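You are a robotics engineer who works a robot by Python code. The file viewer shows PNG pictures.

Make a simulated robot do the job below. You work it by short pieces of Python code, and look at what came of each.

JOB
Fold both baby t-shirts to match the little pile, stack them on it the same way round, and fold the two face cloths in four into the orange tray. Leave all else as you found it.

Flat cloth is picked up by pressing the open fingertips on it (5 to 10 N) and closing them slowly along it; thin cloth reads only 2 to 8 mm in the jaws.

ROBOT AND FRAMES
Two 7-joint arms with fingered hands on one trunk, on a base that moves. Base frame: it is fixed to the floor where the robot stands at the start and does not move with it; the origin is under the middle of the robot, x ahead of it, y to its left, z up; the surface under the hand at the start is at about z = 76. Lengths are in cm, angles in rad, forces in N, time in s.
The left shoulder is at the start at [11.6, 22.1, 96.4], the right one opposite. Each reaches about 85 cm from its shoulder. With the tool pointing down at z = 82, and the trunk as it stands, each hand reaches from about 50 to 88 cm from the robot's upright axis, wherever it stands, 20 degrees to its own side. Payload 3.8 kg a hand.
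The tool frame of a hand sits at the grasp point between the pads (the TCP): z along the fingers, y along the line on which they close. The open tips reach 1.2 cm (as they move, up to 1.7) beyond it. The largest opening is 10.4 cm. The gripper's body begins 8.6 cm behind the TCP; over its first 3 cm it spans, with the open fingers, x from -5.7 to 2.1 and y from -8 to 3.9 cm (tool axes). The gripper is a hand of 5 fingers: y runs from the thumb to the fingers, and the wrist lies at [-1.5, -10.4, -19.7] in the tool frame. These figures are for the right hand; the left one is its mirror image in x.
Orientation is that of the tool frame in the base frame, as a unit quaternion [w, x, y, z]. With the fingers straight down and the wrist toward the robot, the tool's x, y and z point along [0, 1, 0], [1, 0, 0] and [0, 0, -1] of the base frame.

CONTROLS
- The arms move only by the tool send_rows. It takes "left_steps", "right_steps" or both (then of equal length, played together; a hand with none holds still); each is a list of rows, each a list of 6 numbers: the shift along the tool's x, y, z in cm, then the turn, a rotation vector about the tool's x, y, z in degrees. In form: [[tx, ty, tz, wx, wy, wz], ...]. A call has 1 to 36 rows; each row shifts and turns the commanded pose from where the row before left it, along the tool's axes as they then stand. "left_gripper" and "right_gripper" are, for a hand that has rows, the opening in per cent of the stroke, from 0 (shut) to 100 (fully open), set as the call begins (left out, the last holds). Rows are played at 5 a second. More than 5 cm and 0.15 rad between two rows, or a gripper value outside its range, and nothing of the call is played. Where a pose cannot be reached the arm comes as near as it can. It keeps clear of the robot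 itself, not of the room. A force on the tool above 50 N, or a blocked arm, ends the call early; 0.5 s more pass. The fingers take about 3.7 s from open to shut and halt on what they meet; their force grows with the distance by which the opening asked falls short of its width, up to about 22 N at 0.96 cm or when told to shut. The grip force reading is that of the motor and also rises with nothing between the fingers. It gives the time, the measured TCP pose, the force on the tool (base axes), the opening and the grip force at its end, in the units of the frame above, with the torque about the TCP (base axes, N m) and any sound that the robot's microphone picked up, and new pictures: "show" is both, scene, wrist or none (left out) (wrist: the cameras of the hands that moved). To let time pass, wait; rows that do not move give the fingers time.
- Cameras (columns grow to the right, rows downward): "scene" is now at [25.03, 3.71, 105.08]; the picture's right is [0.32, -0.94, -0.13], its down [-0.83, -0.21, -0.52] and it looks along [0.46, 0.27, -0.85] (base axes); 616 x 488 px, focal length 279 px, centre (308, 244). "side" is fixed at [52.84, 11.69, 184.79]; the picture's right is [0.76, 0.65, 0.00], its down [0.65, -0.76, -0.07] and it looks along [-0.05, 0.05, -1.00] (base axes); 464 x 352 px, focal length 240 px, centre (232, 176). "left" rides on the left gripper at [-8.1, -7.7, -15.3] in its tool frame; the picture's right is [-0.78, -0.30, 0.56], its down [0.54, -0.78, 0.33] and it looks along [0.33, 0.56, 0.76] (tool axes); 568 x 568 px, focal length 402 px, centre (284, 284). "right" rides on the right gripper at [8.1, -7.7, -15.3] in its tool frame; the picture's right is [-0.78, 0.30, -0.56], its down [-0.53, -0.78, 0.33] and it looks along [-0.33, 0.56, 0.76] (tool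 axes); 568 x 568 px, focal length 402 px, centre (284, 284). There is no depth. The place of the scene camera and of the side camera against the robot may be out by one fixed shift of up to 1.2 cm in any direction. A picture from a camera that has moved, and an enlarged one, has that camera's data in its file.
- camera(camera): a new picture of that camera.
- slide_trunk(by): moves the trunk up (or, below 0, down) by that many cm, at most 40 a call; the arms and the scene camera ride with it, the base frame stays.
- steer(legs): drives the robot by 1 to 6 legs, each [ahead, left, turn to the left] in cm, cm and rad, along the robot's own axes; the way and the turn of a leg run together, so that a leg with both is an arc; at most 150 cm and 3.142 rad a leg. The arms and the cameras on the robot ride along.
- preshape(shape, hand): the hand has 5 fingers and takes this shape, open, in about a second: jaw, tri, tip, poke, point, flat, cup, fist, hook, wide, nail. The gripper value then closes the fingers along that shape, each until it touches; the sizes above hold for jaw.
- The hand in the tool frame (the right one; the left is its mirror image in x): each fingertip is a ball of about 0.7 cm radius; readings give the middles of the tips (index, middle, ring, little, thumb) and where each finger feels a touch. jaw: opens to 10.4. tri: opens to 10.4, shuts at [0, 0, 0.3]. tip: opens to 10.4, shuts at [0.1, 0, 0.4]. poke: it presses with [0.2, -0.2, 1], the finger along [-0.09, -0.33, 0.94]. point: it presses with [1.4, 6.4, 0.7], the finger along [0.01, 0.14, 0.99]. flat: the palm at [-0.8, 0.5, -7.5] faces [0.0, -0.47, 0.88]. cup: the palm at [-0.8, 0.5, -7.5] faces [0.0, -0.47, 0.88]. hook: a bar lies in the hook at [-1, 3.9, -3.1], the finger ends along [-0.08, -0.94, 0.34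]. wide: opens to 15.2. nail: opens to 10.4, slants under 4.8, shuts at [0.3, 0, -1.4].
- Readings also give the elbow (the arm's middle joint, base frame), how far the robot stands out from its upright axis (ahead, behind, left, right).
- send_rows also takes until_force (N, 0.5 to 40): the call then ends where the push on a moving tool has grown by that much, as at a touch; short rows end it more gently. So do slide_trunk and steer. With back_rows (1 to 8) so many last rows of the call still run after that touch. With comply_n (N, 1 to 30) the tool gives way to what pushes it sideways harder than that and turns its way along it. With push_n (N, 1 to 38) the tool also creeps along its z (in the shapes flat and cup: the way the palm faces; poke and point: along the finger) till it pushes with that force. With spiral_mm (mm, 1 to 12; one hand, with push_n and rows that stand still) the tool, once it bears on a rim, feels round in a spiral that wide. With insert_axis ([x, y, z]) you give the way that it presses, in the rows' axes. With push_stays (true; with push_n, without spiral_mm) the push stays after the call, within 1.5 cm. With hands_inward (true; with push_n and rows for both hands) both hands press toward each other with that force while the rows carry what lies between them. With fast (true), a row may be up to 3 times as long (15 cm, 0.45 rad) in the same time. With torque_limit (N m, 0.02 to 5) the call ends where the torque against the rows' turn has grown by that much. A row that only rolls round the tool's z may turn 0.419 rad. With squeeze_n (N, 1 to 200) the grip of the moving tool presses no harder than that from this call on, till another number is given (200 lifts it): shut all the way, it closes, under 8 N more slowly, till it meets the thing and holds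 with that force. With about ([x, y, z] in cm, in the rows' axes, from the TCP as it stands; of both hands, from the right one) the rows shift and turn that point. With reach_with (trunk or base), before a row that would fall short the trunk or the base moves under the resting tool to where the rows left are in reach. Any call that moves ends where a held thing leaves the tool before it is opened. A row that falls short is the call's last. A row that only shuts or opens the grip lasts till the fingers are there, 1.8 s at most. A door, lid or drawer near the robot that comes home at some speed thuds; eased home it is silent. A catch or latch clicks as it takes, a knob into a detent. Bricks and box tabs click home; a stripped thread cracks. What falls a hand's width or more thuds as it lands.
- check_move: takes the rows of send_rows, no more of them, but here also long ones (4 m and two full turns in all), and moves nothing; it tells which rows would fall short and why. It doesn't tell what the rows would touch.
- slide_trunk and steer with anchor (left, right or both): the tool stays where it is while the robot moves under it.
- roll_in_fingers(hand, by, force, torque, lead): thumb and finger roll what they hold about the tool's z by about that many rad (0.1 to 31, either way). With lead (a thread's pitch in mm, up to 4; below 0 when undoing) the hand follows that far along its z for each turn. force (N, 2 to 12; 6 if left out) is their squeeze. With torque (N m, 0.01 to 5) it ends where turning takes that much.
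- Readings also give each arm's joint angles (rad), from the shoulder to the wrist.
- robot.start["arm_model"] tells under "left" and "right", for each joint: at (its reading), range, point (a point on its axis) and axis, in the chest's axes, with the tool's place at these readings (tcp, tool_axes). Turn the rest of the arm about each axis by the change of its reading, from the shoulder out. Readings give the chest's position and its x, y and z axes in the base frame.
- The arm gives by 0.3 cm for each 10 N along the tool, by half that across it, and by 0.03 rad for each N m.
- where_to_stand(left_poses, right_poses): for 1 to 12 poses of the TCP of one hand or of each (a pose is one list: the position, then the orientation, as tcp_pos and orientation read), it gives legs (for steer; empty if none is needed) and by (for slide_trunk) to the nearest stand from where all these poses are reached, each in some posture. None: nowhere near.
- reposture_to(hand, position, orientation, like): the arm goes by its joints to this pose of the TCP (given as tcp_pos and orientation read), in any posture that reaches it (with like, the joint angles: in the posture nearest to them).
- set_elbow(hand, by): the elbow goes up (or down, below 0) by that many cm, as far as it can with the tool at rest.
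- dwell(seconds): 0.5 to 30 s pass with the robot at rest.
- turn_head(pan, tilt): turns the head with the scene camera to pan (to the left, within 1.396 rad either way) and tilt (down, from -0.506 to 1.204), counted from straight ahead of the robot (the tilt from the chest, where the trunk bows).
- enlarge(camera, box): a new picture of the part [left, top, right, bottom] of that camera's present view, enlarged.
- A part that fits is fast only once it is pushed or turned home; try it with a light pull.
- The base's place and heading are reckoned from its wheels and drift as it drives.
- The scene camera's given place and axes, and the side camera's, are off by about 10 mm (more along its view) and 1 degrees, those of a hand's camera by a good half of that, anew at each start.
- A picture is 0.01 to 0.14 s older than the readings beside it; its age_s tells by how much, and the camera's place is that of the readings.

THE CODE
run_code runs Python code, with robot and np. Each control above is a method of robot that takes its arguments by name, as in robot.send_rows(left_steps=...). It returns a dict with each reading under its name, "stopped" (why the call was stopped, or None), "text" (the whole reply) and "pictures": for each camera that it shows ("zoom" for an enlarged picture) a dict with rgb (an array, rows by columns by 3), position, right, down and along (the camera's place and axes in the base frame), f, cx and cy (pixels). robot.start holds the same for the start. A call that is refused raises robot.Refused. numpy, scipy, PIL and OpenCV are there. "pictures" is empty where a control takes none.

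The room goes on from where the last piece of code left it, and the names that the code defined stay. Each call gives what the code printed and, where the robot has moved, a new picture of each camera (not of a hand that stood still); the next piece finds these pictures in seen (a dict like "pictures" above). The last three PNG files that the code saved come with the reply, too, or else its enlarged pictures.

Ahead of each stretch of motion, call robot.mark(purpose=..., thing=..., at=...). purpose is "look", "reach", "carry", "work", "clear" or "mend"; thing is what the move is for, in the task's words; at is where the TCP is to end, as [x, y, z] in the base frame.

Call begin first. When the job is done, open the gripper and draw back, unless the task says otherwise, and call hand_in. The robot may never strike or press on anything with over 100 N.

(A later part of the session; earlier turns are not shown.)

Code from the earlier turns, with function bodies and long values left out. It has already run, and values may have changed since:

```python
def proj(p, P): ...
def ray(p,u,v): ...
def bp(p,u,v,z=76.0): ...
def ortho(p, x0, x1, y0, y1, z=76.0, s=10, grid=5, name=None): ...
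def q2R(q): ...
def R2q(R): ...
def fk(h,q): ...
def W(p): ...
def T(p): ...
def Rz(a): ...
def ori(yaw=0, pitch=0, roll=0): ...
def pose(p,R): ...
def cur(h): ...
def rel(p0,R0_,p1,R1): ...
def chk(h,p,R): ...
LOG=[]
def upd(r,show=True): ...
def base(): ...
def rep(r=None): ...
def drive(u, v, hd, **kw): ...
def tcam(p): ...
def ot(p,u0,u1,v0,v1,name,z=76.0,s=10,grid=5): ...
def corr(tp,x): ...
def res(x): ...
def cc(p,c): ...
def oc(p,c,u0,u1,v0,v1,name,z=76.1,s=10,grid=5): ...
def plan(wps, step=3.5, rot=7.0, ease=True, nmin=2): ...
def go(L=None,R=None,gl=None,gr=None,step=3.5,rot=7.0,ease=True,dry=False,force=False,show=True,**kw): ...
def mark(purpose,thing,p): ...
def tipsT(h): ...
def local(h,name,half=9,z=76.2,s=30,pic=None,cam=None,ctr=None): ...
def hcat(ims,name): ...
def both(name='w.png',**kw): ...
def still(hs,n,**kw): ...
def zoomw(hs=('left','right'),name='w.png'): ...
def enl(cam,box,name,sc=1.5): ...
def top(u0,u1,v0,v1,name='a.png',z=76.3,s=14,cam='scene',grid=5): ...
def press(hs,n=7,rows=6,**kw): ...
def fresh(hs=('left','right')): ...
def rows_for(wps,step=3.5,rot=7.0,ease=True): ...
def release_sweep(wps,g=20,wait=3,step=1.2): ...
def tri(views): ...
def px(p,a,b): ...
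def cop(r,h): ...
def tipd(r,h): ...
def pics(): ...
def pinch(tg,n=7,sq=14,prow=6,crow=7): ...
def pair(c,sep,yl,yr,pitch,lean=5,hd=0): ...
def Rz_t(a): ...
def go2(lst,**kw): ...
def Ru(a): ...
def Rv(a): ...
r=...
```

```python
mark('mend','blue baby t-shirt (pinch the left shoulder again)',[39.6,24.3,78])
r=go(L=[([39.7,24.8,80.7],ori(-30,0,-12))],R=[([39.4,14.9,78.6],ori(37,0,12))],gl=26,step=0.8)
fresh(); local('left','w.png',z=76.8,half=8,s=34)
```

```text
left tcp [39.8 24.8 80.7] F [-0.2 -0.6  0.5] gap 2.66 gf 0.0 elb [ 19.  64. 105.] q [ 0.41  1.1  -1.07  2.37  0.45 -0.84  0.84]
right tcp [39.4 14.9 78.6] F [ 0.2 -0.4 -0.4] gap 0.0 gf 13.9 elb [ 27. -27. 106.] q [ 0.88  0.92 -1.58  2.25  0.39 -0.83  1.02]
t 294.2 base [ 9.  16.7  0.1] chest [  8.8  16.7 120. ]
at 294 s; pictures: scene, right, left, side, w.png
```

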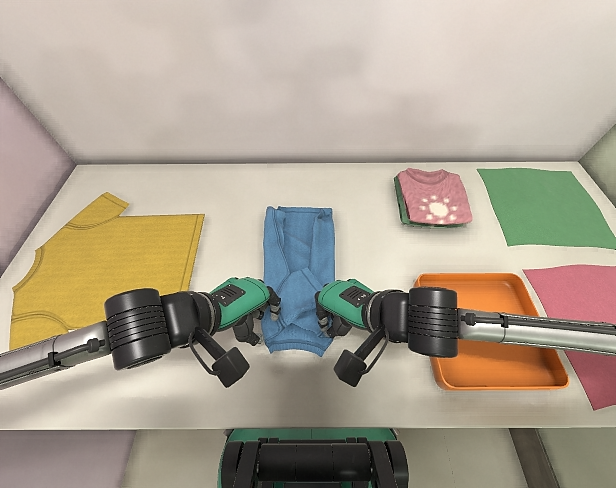

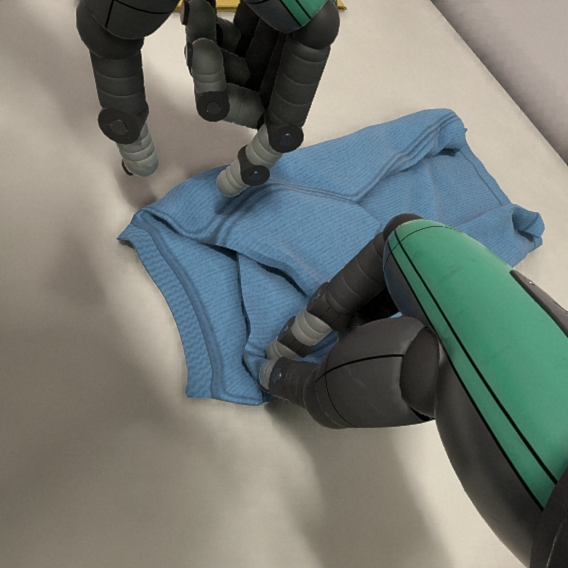

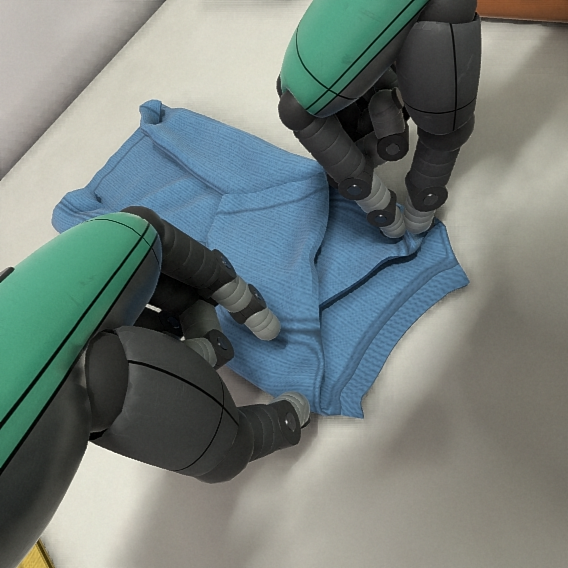

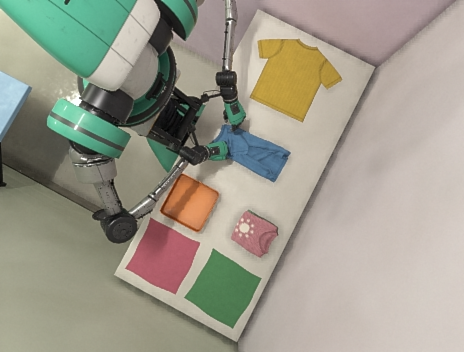

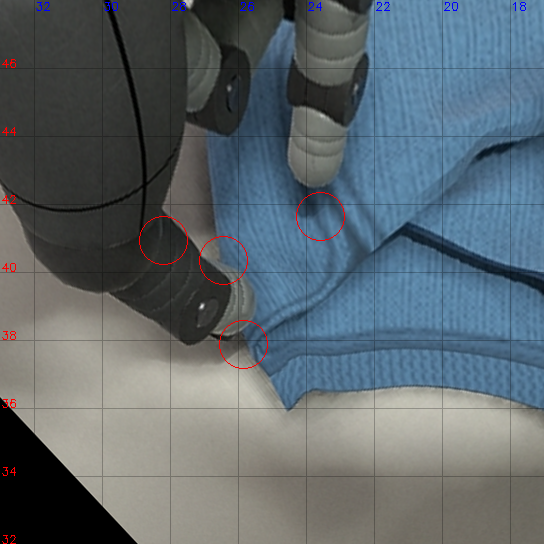

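```python
r=go(L=[([40.1,24.5,79.3],ori(-14,0,-20))],step=1.0,show=False)
if r: r=pinch({'left':[40.1,24.5,78.2]},n=7)
if r:
    mark('work','blue baby t-shirt (fold in half)',[67,25,80.5])
    RL,RR=cur('left')[1],cur('right')[1]
    r=go(L=[([40.5,24.8,80.5],Rv(4)@RL),([41.6,25.0,84],Rv(10)@RL)],R=[([39.8,14.9,80.5],Rv(4)@RR),([41,14.8,84],Rv(10)@RR)],step=1.6)
    zoomw()
```

```text
left pressed at [40.  24.2 77.5] cop [1.5, 0.6, 7.2]
left shut d [1.47 5.97] gap 1.19 gf 13.6 z 77.28
STOPPED: stopped in row 6 (left hand): the held thing left the tool; the commanded pose is now the measured one
left tcp [41.5 25.  83.7] F [-0.1 -0.6  0.4] gap 0.22 gf 0.0 elb [ 20.  64. 105.] q [ 0.43  1.08 -0.93  2.35  0.69 -0.98  1.07]
right tcp [41.  14.8 84.1] F [ 0.4 -0.1 -0.6] gap 0.0 gf 14.4 elb [ 29. -27. 109.] q [ 1.06  0.92 -1.51  2.24  0.88 -0.9   0.86]
t 301.6 base [ 9.  16.7  0.1] chest [  8.8  16.7 120. ]
at 302 s; pictures: scene, right, left, side, w.png
```

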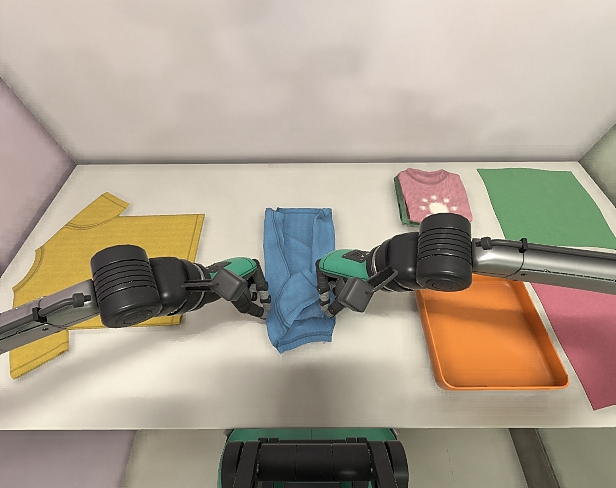

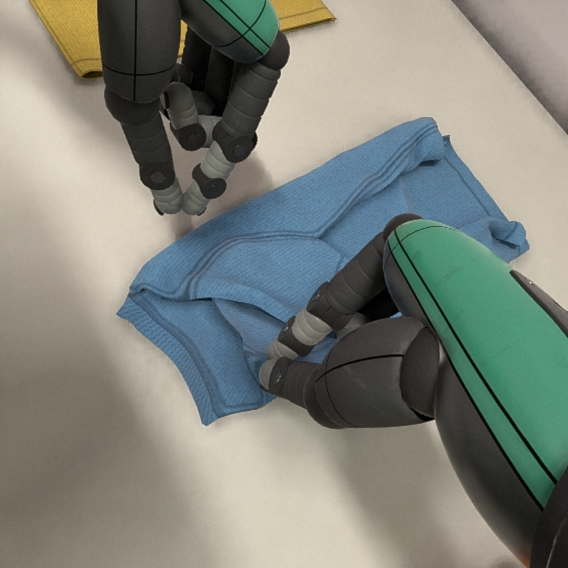

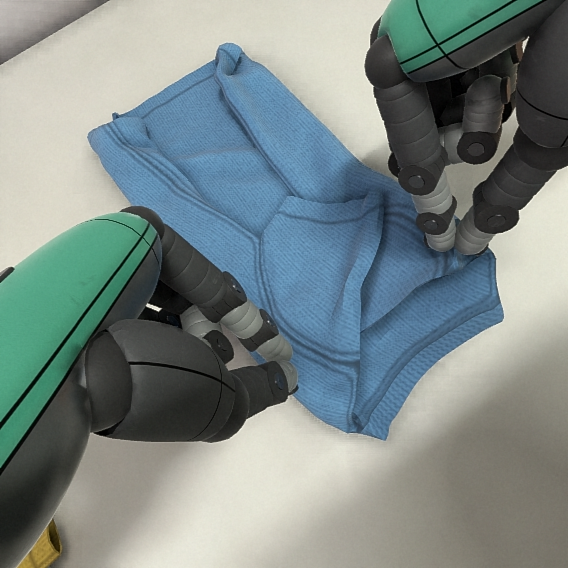

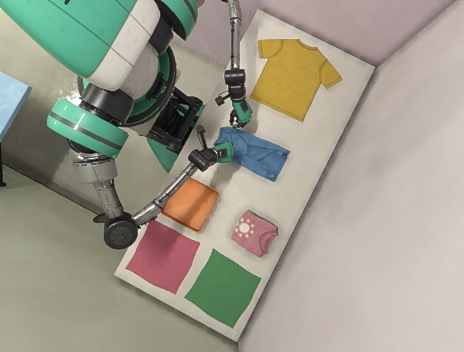

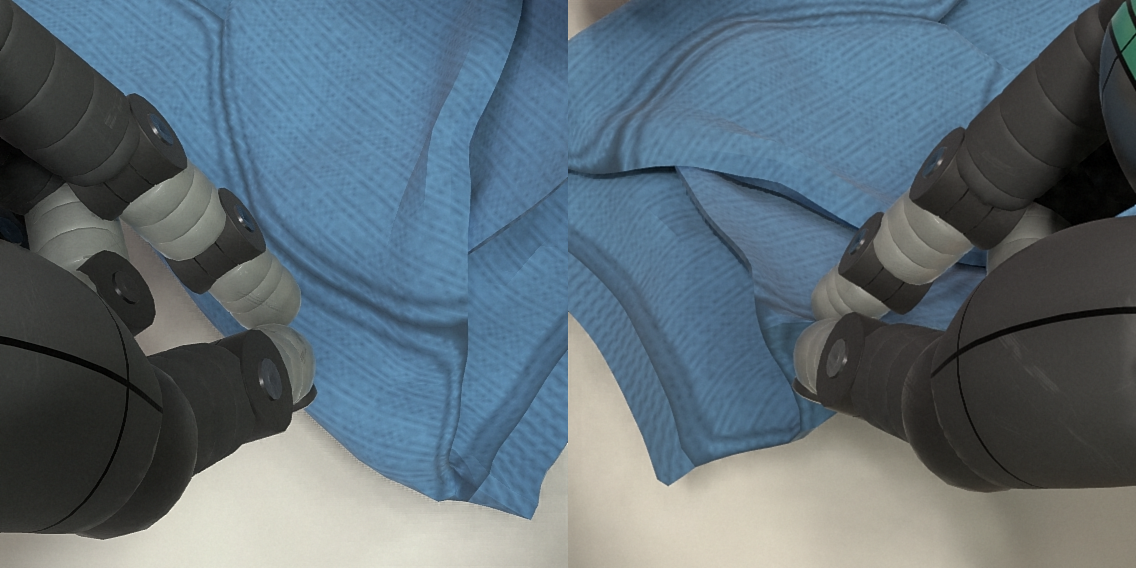

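```python
for r in LOG[-11:]:
    print(r['t'],[(h,T(r[h+'_tcp_pos']).round(1).tolist(),T(r[h+'_ft_force']).round(1).tolist(),r[h+'_finger_gap'],r[h+'_grasp_force'],r[h+'_fingertips'][0],r[h+'_fingertips'][4]) for h in ('left','right')])
top(30,55,8,34,'a.png',s=30)
```

```text
285.4 [('left', [39.8, 25.6, 80.8], [-0.1, -0.3, 0.2], 2.39, 0.1, [0.06, 1.79, 0.44], [-0.01, -1.86, 0.31]), ('right', [39.4, 14.8, 80.7], [0.1, -0.2, -0.4], 2.07, 0.1, [0.08, 1.71, 0.39], [-0.06, -1.94, 0.29])]
286.7 [('left', [40.0, 25.4, 78.3], [-0.1, -0.4, 0.6], 2.39, 4.7, [0.06, 1.79, 0.44], [-0.01, -1.86, 0.31]), ('right', [39.3, 15.2, 78.3], [0.1, -0.3, -0.4], 2.07, 0.1, [0.08, 1.71, 0.39], [-0.06, -1.94, 0.29])]
288.2 [('left', [39.9, 25.2, 77.5], [1.0, 0.7, 6.8], 1.58, 0.8, [-0.11, 1.29, 0.28], [0.0, -1.5, 0.25]), ('right', [39.3, 15.4, 77.7], [0.2, -0.6, 6.6], 2.23, 0.1, [-0.01, 1.69, 0.41], [-0.06, -1.94, 0.29])]
291.4 [('left', [39.9, 25.2, 77.3], [0.4, 0.0, 6.8], 0.79, 14.1, [-0.28, 0.34, 0.2], [-0.09, -0.51, 0.1]), ('right', [39.2, 15.3, 77.8], [-1.3, -0.8, 7.1], 0.0, 13.6, [0.16, 0.4, 0.41], [-0.01, -0.81, 0.47])]
292.5 [('left', [40.7, 25.7, 81.6], [0.1, -0.3, 0.3], 0.0, 4.8, [-0.09, 0.69, 0.45], [0.1, -0.74, 0.28]), ('right', [40.3, 14.9, 81.6], [0.3, -0.5, -0.6], 0.0, 13.9, [0.19, 0.49, 0.37], [-0.01, -0.81, 0.47])]
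294.2 [('left', [39.8, 24.8, 80.7], [-0.2, -0.6, 0.5], 2.66, 0.0, [0.01, 2.22, 0.48], [0.04, -2.17, 0.34]), ('right', [39.4, 14.9, 78.6], [0.2, -0.4, -0.4], 0.0, 13.9, [0.19, 0.49, 0.37], [-0.01, -0.81, 0.47])]
295.6 [('left', [40.1, 24.5, 79.4], [0.1, -0.3, 0.6], 2.66, 0.1, [0.01, 2.22, 0.48], [0.04, -2.17, 0.34]), ('right', [39.4, 14.9, 78.6], [0.3, -0.3, -0.5], 0.0, 13.6, [0.19, 0.49, 0.37], [-0.01, -0.81, 0.47])]
296.6 [('left', [40.1, 24.6, 78.2], [0.2, -0.4, 0.4], 2.93, 0.9, [0.04, 2.0, 0.35], [0.04, -2.17, 0.34]), ('right', [39.4, 14.9, 78.6], [0.2, -0.3, -0.3], 0.0, 14.1, [0.19, 0.49, 0.37], [-0.01, -0.81, 0.47])]
298.1 [('left', [40.0, 24.2, 77.5], [0.1, 1.1, 7.3], 2.3, 0.5, [-0.04, 1.6, 0.31], [0.04, -1.85, 0.34]), ('right', [39.3, 14.9, 78.6], [0.2, -0.3, -0.5], 0.0, 14.5, [0.19, 0.49, 0.37], [-0.01, -0.81, 0.47])]
299.9 [('left', [40.0, 24.1, 77.3], [0.3, -0.4, 7.5], 1.19, 13.6, [-0.23, 0.65, 0.17], [-0.05, -0.81, 0.07]), ('right', [39.3, 14.9, 78.6], [0.3, -0.4, -0.3], 0.0, 14.2, [0.19, 0.49, 0.37], [-0.01, -0.81, 0.47])]
301.6 [('left', [41.5, 25.0, 83.7], [-0.1, -0.6, 0.4], 0.22, 0.0, [-0.18, 0.7, 0.46], [0.08, -0.66, 0.12]), ('right', [41.0, 14.8, 84.1], [0.4, -0.1, -0.6], 0.0, 14.4, [0.19, 0.49, 0.37], [-0.01, -0.81, 0.47])]
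at 302 s; pictures: a.png
```

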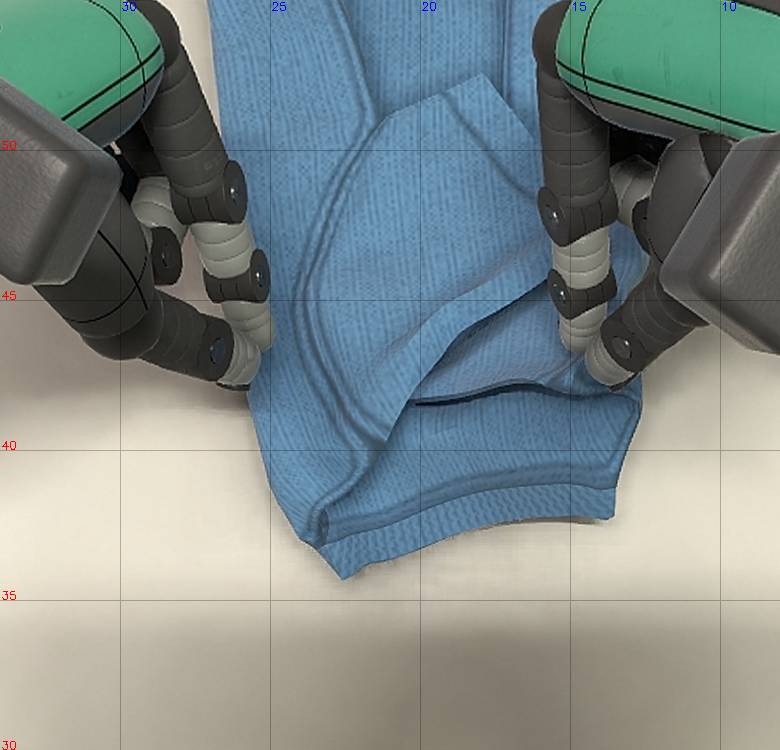

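```python
r=go(L=[([40.2,25.0,81],ori(-14,0,-20))],R=[([39.4,15.5,78.6],ori(37,0,14))],gl=26,step=0.9,squeeze_n=200)
fresh(); local('left','w.png',z=76.8,half=8,s=34)
```

```text
left tcp [40.2 24.9 81. ] F [-0.  -0.5  0.4] gap 2.99 gf 0.1 elb [ 17.  64. 105.] q [ 0.25  1.11 -0.96  2.39  0.28 -0.83  1.19]
right tcp [39.4 15.5 78.6] F [ 0.  -0.4  0. ] gap 0.0 gf 22.4 elb [ 27. -27. 105.] q [ 0.85  0.92 -1.55  2.23  0.42 -0.79  1.  ]
t 304.4 base [ 9.  16.7  0.1] chest [  8.8  16.7 120. ]
at 304 s; pictures: scene, right, left, side, w.png
```

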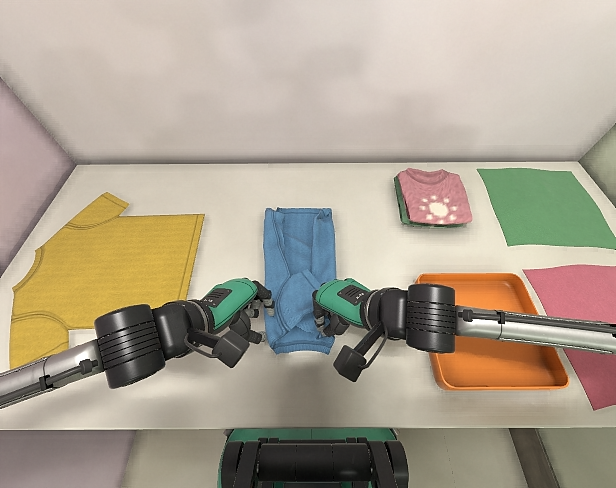

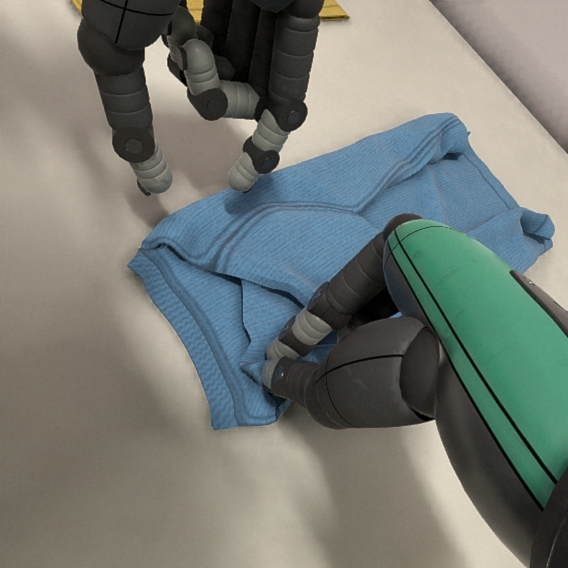

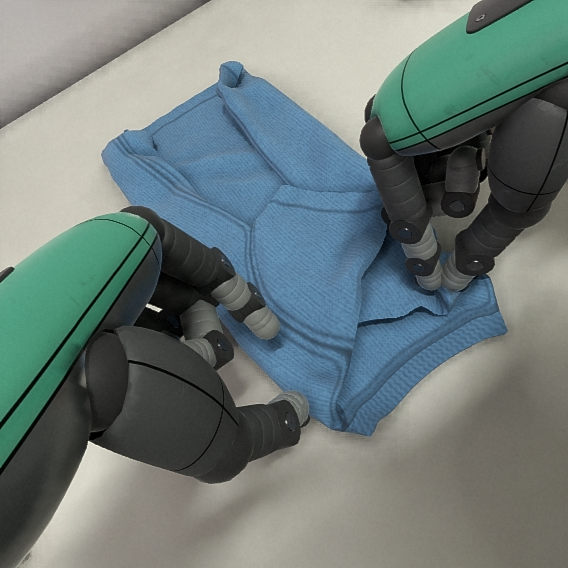

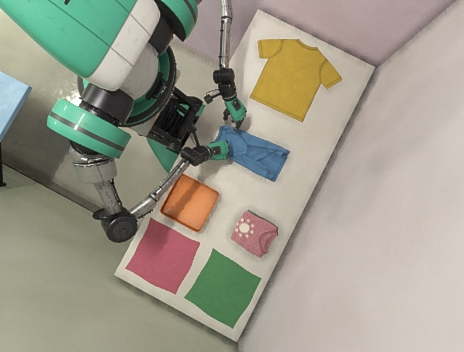

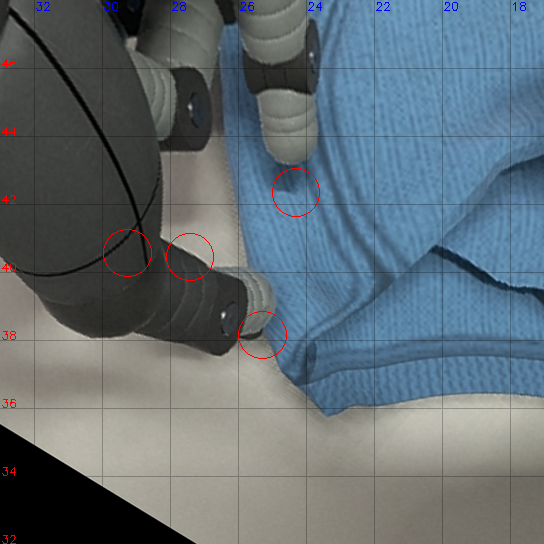

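```python
print(cur('left'),cur('right'))
top(25,86,-25,50,'t.png',z=76.5,s=10)
```

```text
(array([40.22064988, 24.94694016, 81.        ]), array([[ 2.29198763e-02,  9.99702261e-01, -8.37065057e-03],
       [ 9.38755772e-01, -2.44005763e-02, -3.43718215e-01],
       [-3.43820126e-01,  1.99824554e-05, -9.39035527e-01]])) (array([39.43018402, 15.54289509, 78.65      ]), array([[-7.41359355e-01,  6.45416214e-01, -1.83913611e-01],
       [ 6.26257796e-01,  7.63830883e-01,  1.56088290e-01],
       [ 2.41220809e-01,  5.40180961e-04, -9.70470107e-01]]))
at 304 s; pictures: t.png
```

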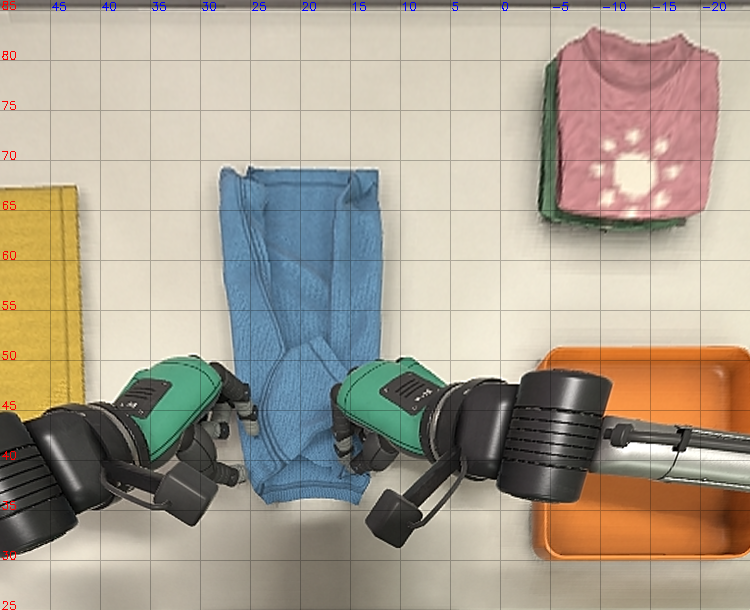

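```python
fresh(); both(z=77)
print(tipsT('left').round(1)); print(tipsT('right').round(1))
top(30,50,8,32,'t.png',z=77,s=32,grid=2)
from PIL import Image
Image.fromarray(np.hstack([seen['left']['rgb'],seen['right']['rgb']])).save('raw.png')
```

```text
[[42.3 24.3 80.6]
 [40.4 27.4 85.2]
 [40.6 29.3 85.3]
 [40.8 30.6 85.6]
 [38.1 25.3 80.7]]
[[39.5 16.1 78.2]
 [40.7 13.6 84.2]
 [41.6 12.1 84.5]
 [42.3 11.1 84.5]
 [38.9 15.1 78.2]]
at 304 s; pictures: w.png, t.png, raw.png
```

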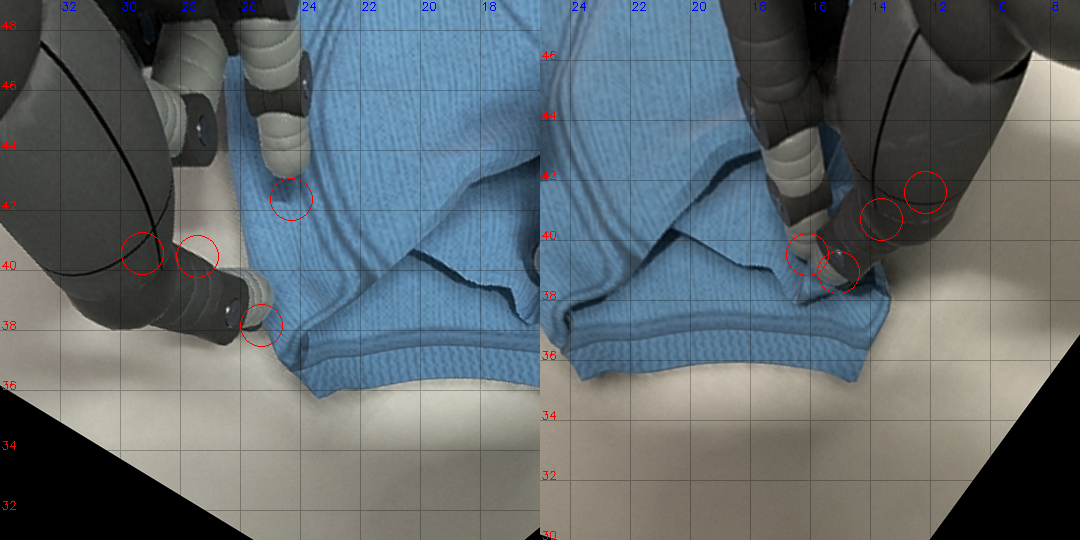

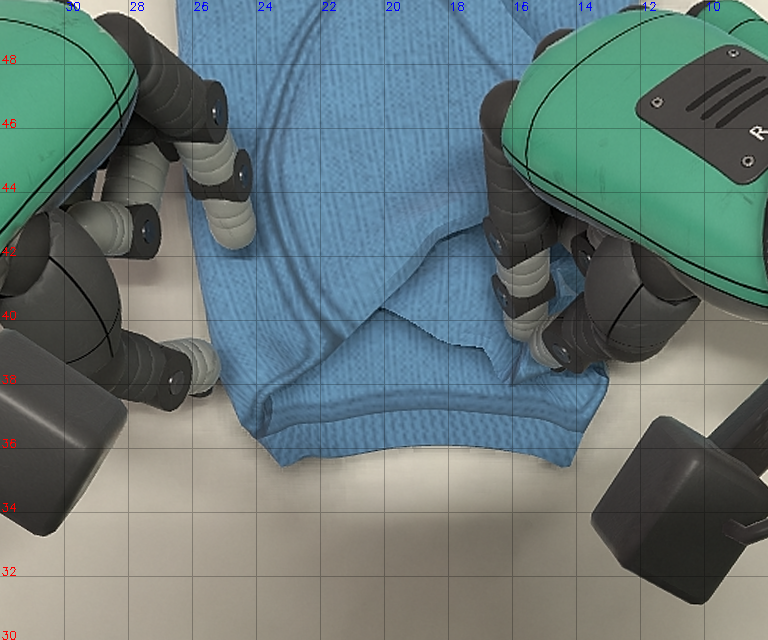

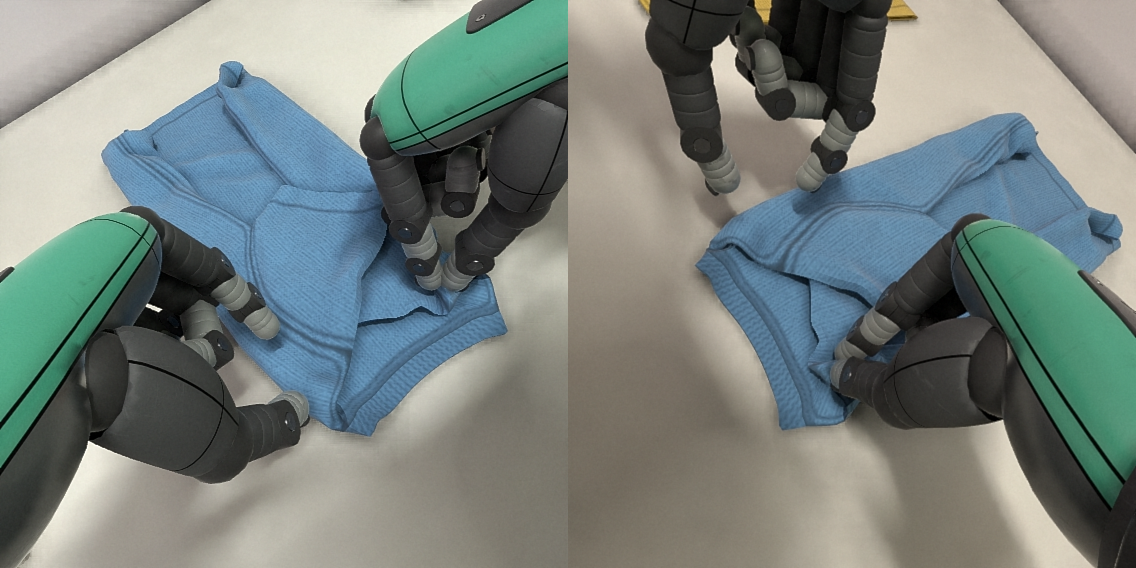

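```python
mark('reach','blue t-shirt',[40.2,23.6,77.6])
r=go(L=[([40.2,23.6,78.3],ori(-5,0,-17))],step=1.4,show=False)
r=press(['left'],7,6)
print(r['left_ft_force'],cur('left')[0],tipsT('left').round(1)[[0,4]])
if r['left_ft_force'][2]<4.5: r=press(['left'],7,3)
r=still(['left'],8,push_n=7,squeeze_n=200,left_gripper=0)
print('shut d',tipd(r,'left'),'gap',r['left_finger_gap'],'gf',r['left_grasp_force'],r['right_grasp_force'],cur('left')[0])
fresh(); both(z=77)
Image.fromarray(np.hstack([seen['left']['rgb'],seen['right']['rgb']])).save('raw.png')
```

```text
[0.3, -0.2, 0.1] [40.15934309 23.61831626 78.25      ] [[42.2 23.3 77.8]
 [38.1 23.7 77.9]]
shut d [1.41 6.4 ] gap 0.0 gf 21.5 22.0 [40.13075535 23.30705633 77.53      ]
at 311 s; pictures: scene, left, side, w.png, raw.png
```

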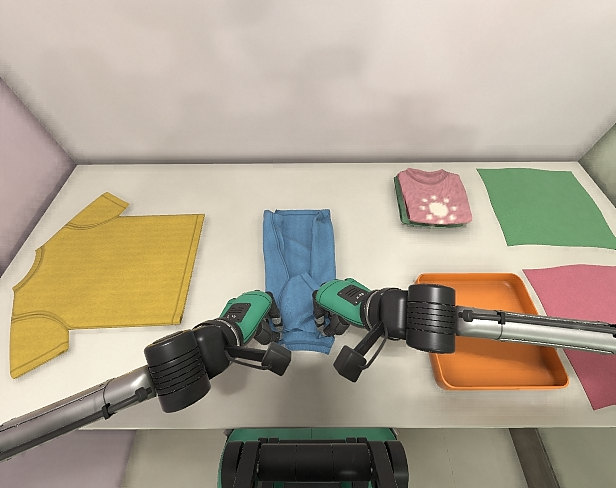

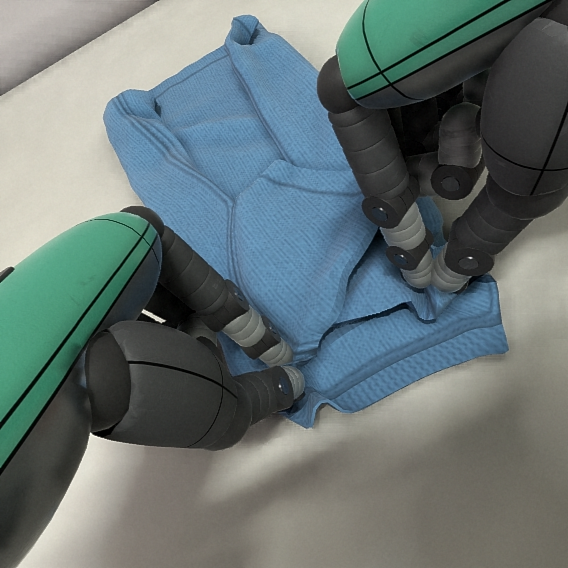

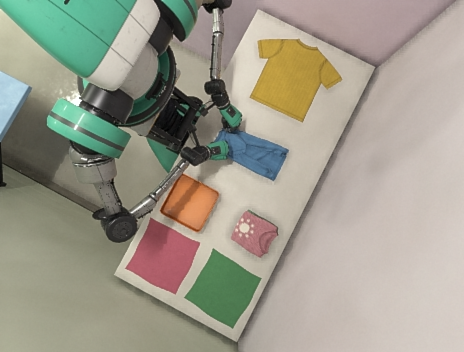

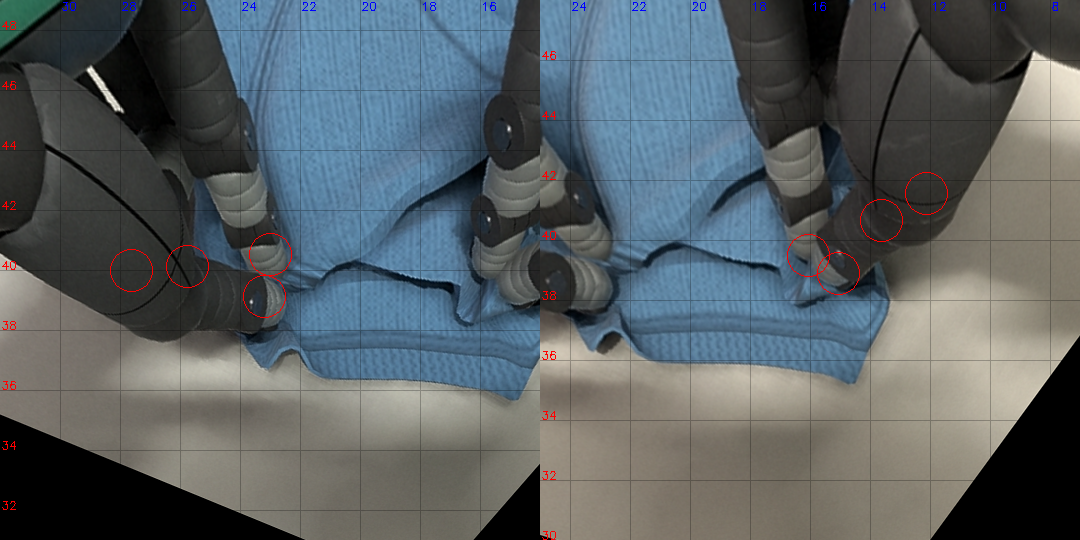

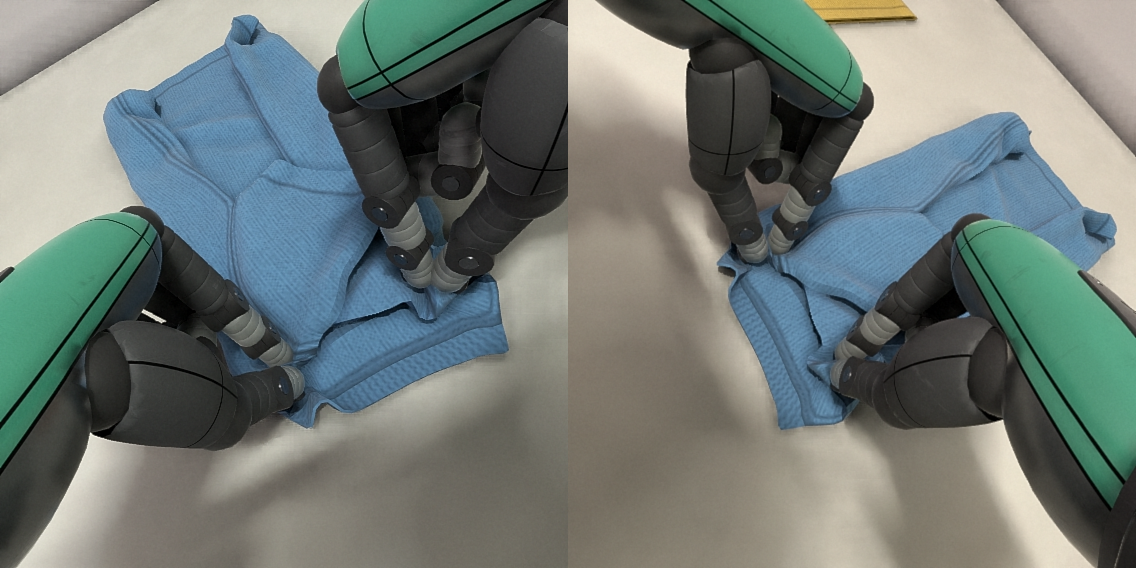

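```python
RL0=cur('left')[1]; RR0=cur('right')[1]
def arcwp(u,z,a,vl=23.7,vr=15.6,du=0.6):
    return ([u+du,vl,z],Rv(a)@RL0),([u,vr,z],Rv(a)@RR0)
mark('work','blue t-shirt',[67.2,20,80.5])
w=[arcwp(39.9,80.5,2,23.4,15.5),arcwp(41.3,84,6,23.6,15.5),arcwp(46,89.6,13,23.8,15.6),arcwp(51,91.5,18,24,15.8)]
print(go2(w+[arcwp(55,91.7,21,24,15.8),arcwp(60.5,89.7,25,24,15.9),arcwp(65,84.7,26,24,16),arcwp(66.9,80.5,26,24,16)],dry=True))
r=go2(w,step=2.0)
if r:
    fresh(); Image.fromarray(np.hstack([seen['left']['rgb'],seen['right']['rgb']])).save('raw.png')
    top(28,78,0,40,'t.png',z=77,s=14)
```

```text
CHECK 14 right hand would fall short: row 14 (row 14: the arm is stretched; short by 0.3 cm and 0.0 rad; the last pose is in reach with the trunk moved by -10.0 cm; with reach_with the robot looks for a place from which the rows are in reach)
left fingertips at the last pose, as now bent (base frame): [[60.9, 37.9, 79.7], [62.4, 41.2, 85.1], [62.1, 43.0, 85.2], [61.8, 44.2, 85.2], [59.6, 37.9, 80.3]]
right fingertips at the last pose, as now bent (base frame): [[61.7, 30.6, 80.1], [65.7, 29.1, 84.9], [66.9, 27.8, 84.8], [67.8, 26.9, 84.6], [61.2, 29.6, 80.4]]
None
left tcp [51.6 24.  91.2] F [-0.2 -0.5  0.4] gap 0.0 gf 21.7 elb [ 28.  56. 102.] q [ 0.71  0.71 -0.75  2.07  0.9  -1.5   1.  ]
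right tcp [51.  15.8 91.5] F [ 0.2 -0.3 -0.8] gap 0.0 gf 22.1 elb [ 34. -23. 111.] q [ 1.25  0.75 -1.35  1.86  1.44 -1.06  0.56]
t 314.0 base [ 9.  16.7  0.1] chest [  8.8  16.7 120. ]
at 314 s; pictures: scene, right, left, side, raw.png, t.png
```

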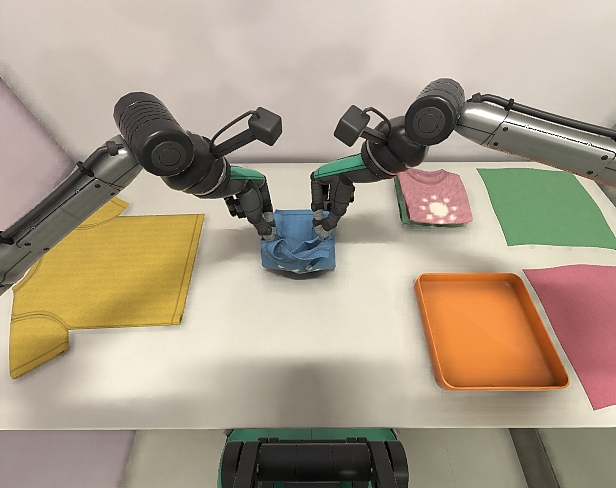

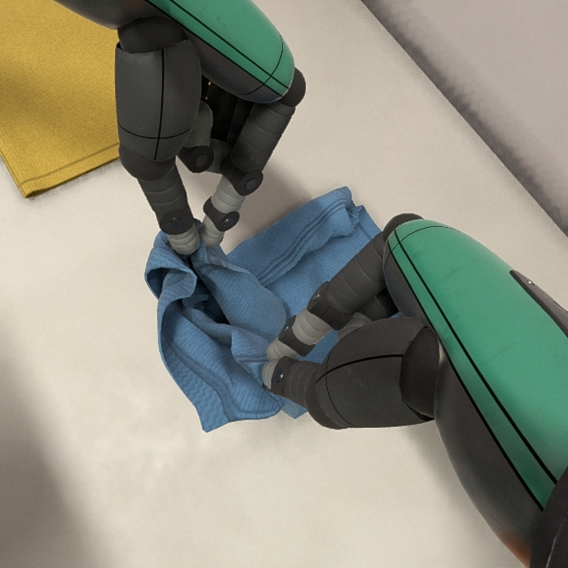

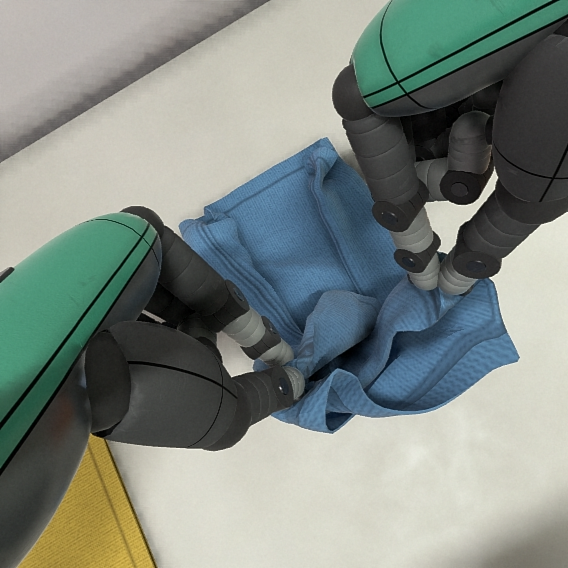

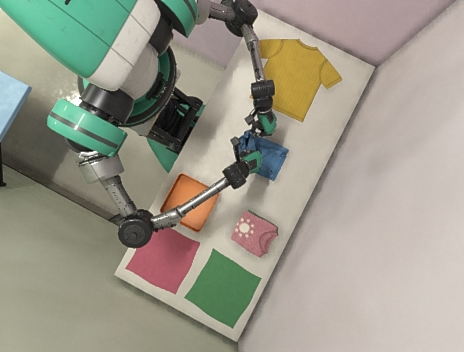

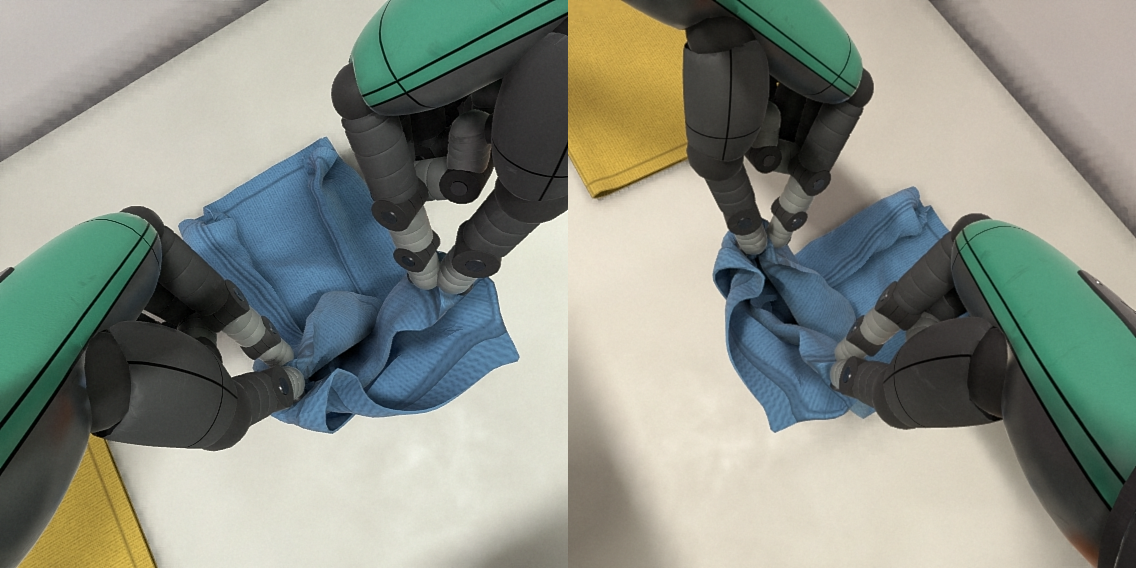

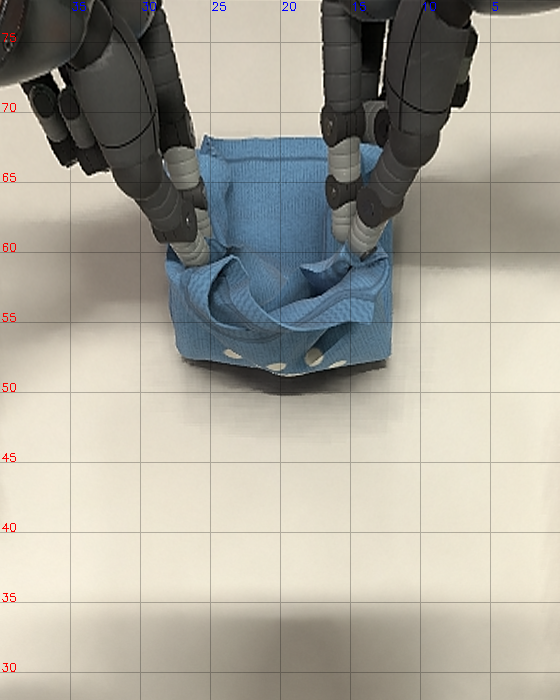

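```python
w=[arcwp(55,91.2,21,24.1,15.7),arcwp(60,89.0,25,24.3,15.6),arcwp(64.2,84.6,26,24.4,15.6),arcwp(65.9,80.8,26,24.4,15.6)]
r=go2(w,step=2.0)
if r:
    fresh(); Image.fromarray(np.hstack([seen['left']['rgb'],seen['right']['rgb']])).save('raw.png')
    top(44,78,4,36,'t.png',z=78,s=22,grid=2)
```

```text
left tcp [66.5 24.5 80.8] F [ 0.1 -0.4  0.3] gap 0.0 gf 22.0 elb [ 36.  46. 103.] q [ 0.96  0.32 -0.84  1.08  0.95 -1.29  0.54]
right tcp [65.9 15.6 80.8] F [ 1.  -0.  -0.5] gap 0.0 gf 22.1 elb [ 40.  -6. 108.] q [ 1.24  0.11 -1.26  0.53  1.69 -1.18 -0.21]
t 317.4 base [ 9.  16.7  0.1] chest [  8.8  16.7 120. ]
at 318 s; pictures: scene, right, left, side, raw.png, t.png
```

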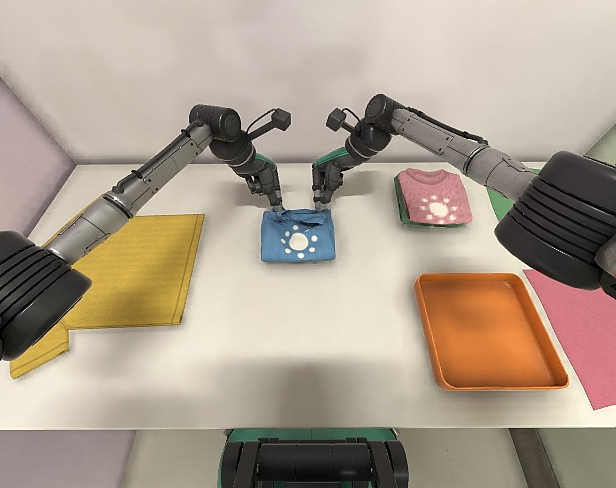

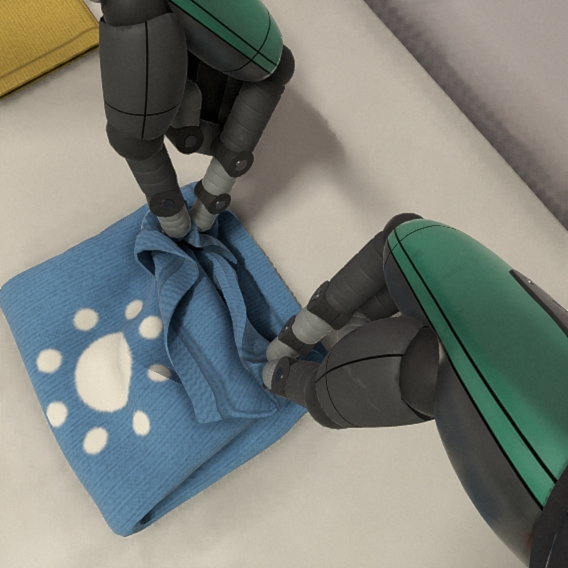

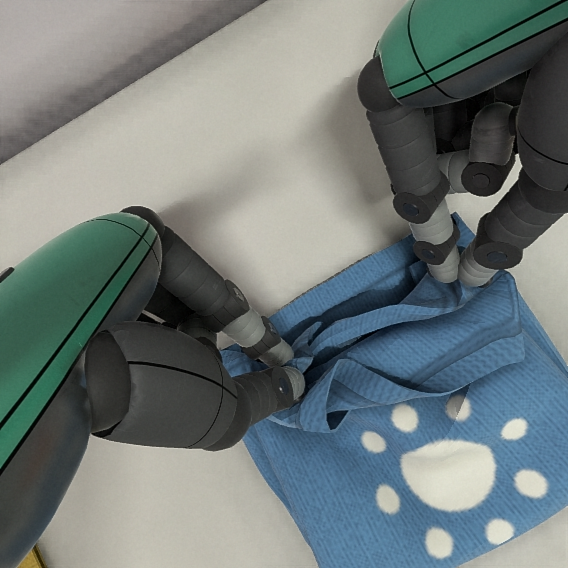

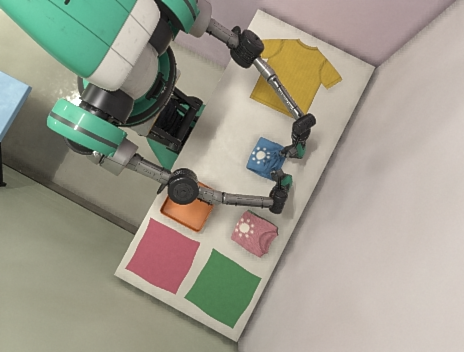

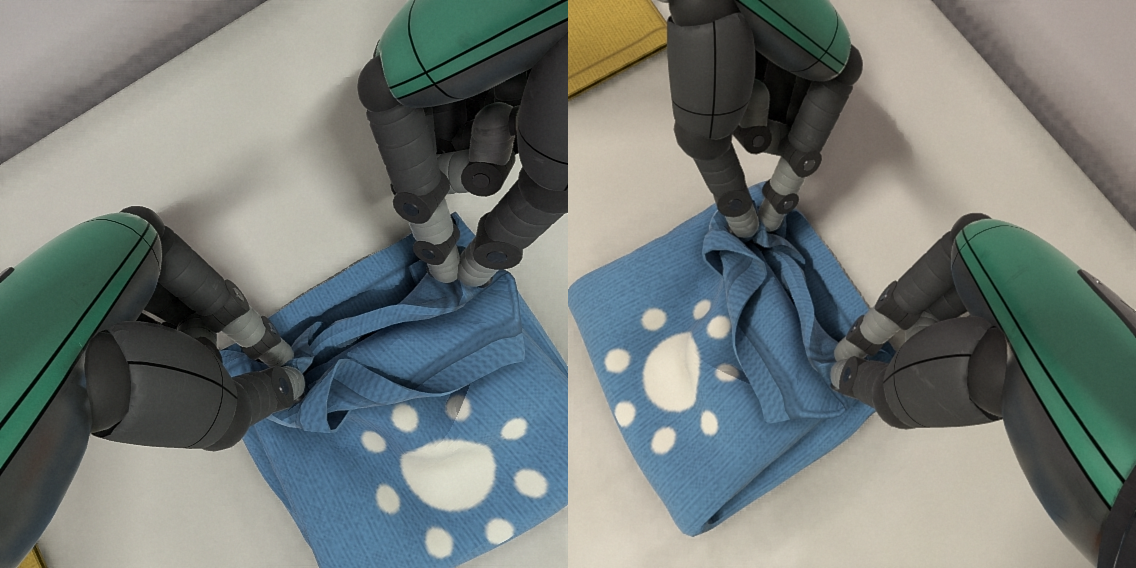

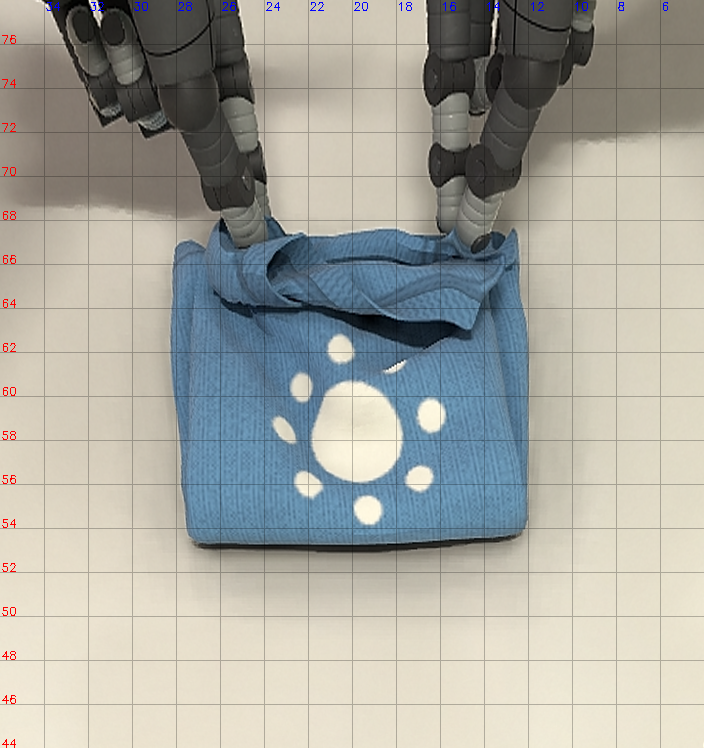

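```python
mark('clear','blue t-shirt',[70,20,86])
def wp(u,z,a,vl,vr): return arcwp(u,z,a,vl,vr)
w=[wp(67.5,80.8,21,24.5,15.5),wp(69.8,81.3,13,24.7,15.3),wp(71,85,4,25.2,14.8)]
r=release_sweep({'left':[a for a,b in w],'right':[b for a,b in w]},g=20,wait=4,step=1.3)
if r:
    fresh(); Image.fromarray(np.hstack([seen['left']['rgb'],seen['right']['rgb']])).save('raw.png')
    top(44,78,4,36,'t.png',z=78,s=22,grid=2)
```

```text
left tcp [71.6 25.2 84.9] F [-0.1 -0.4  0.1] gap 2.11 gf 0.0 elb [ 34.  49. 102.] q [ 0.9   0.42 -0.81  1.3   0.77 -1.04  0.58]
right tcp [71.  14.8 85. ] F [-0.1  0.1 -0.5] gap 2.11 gf 0.0 elb [ 39. -12. 109.] q [ 1.27  0.34 -1.34  0.96  1.54 -0.86 -0.09]
t 321.2 base [ 9.  16.7  0.1] chest [  8.8  16.7 120.1]
at 321 s; pictures: scene, right, left, side, raw.png, t.png
```

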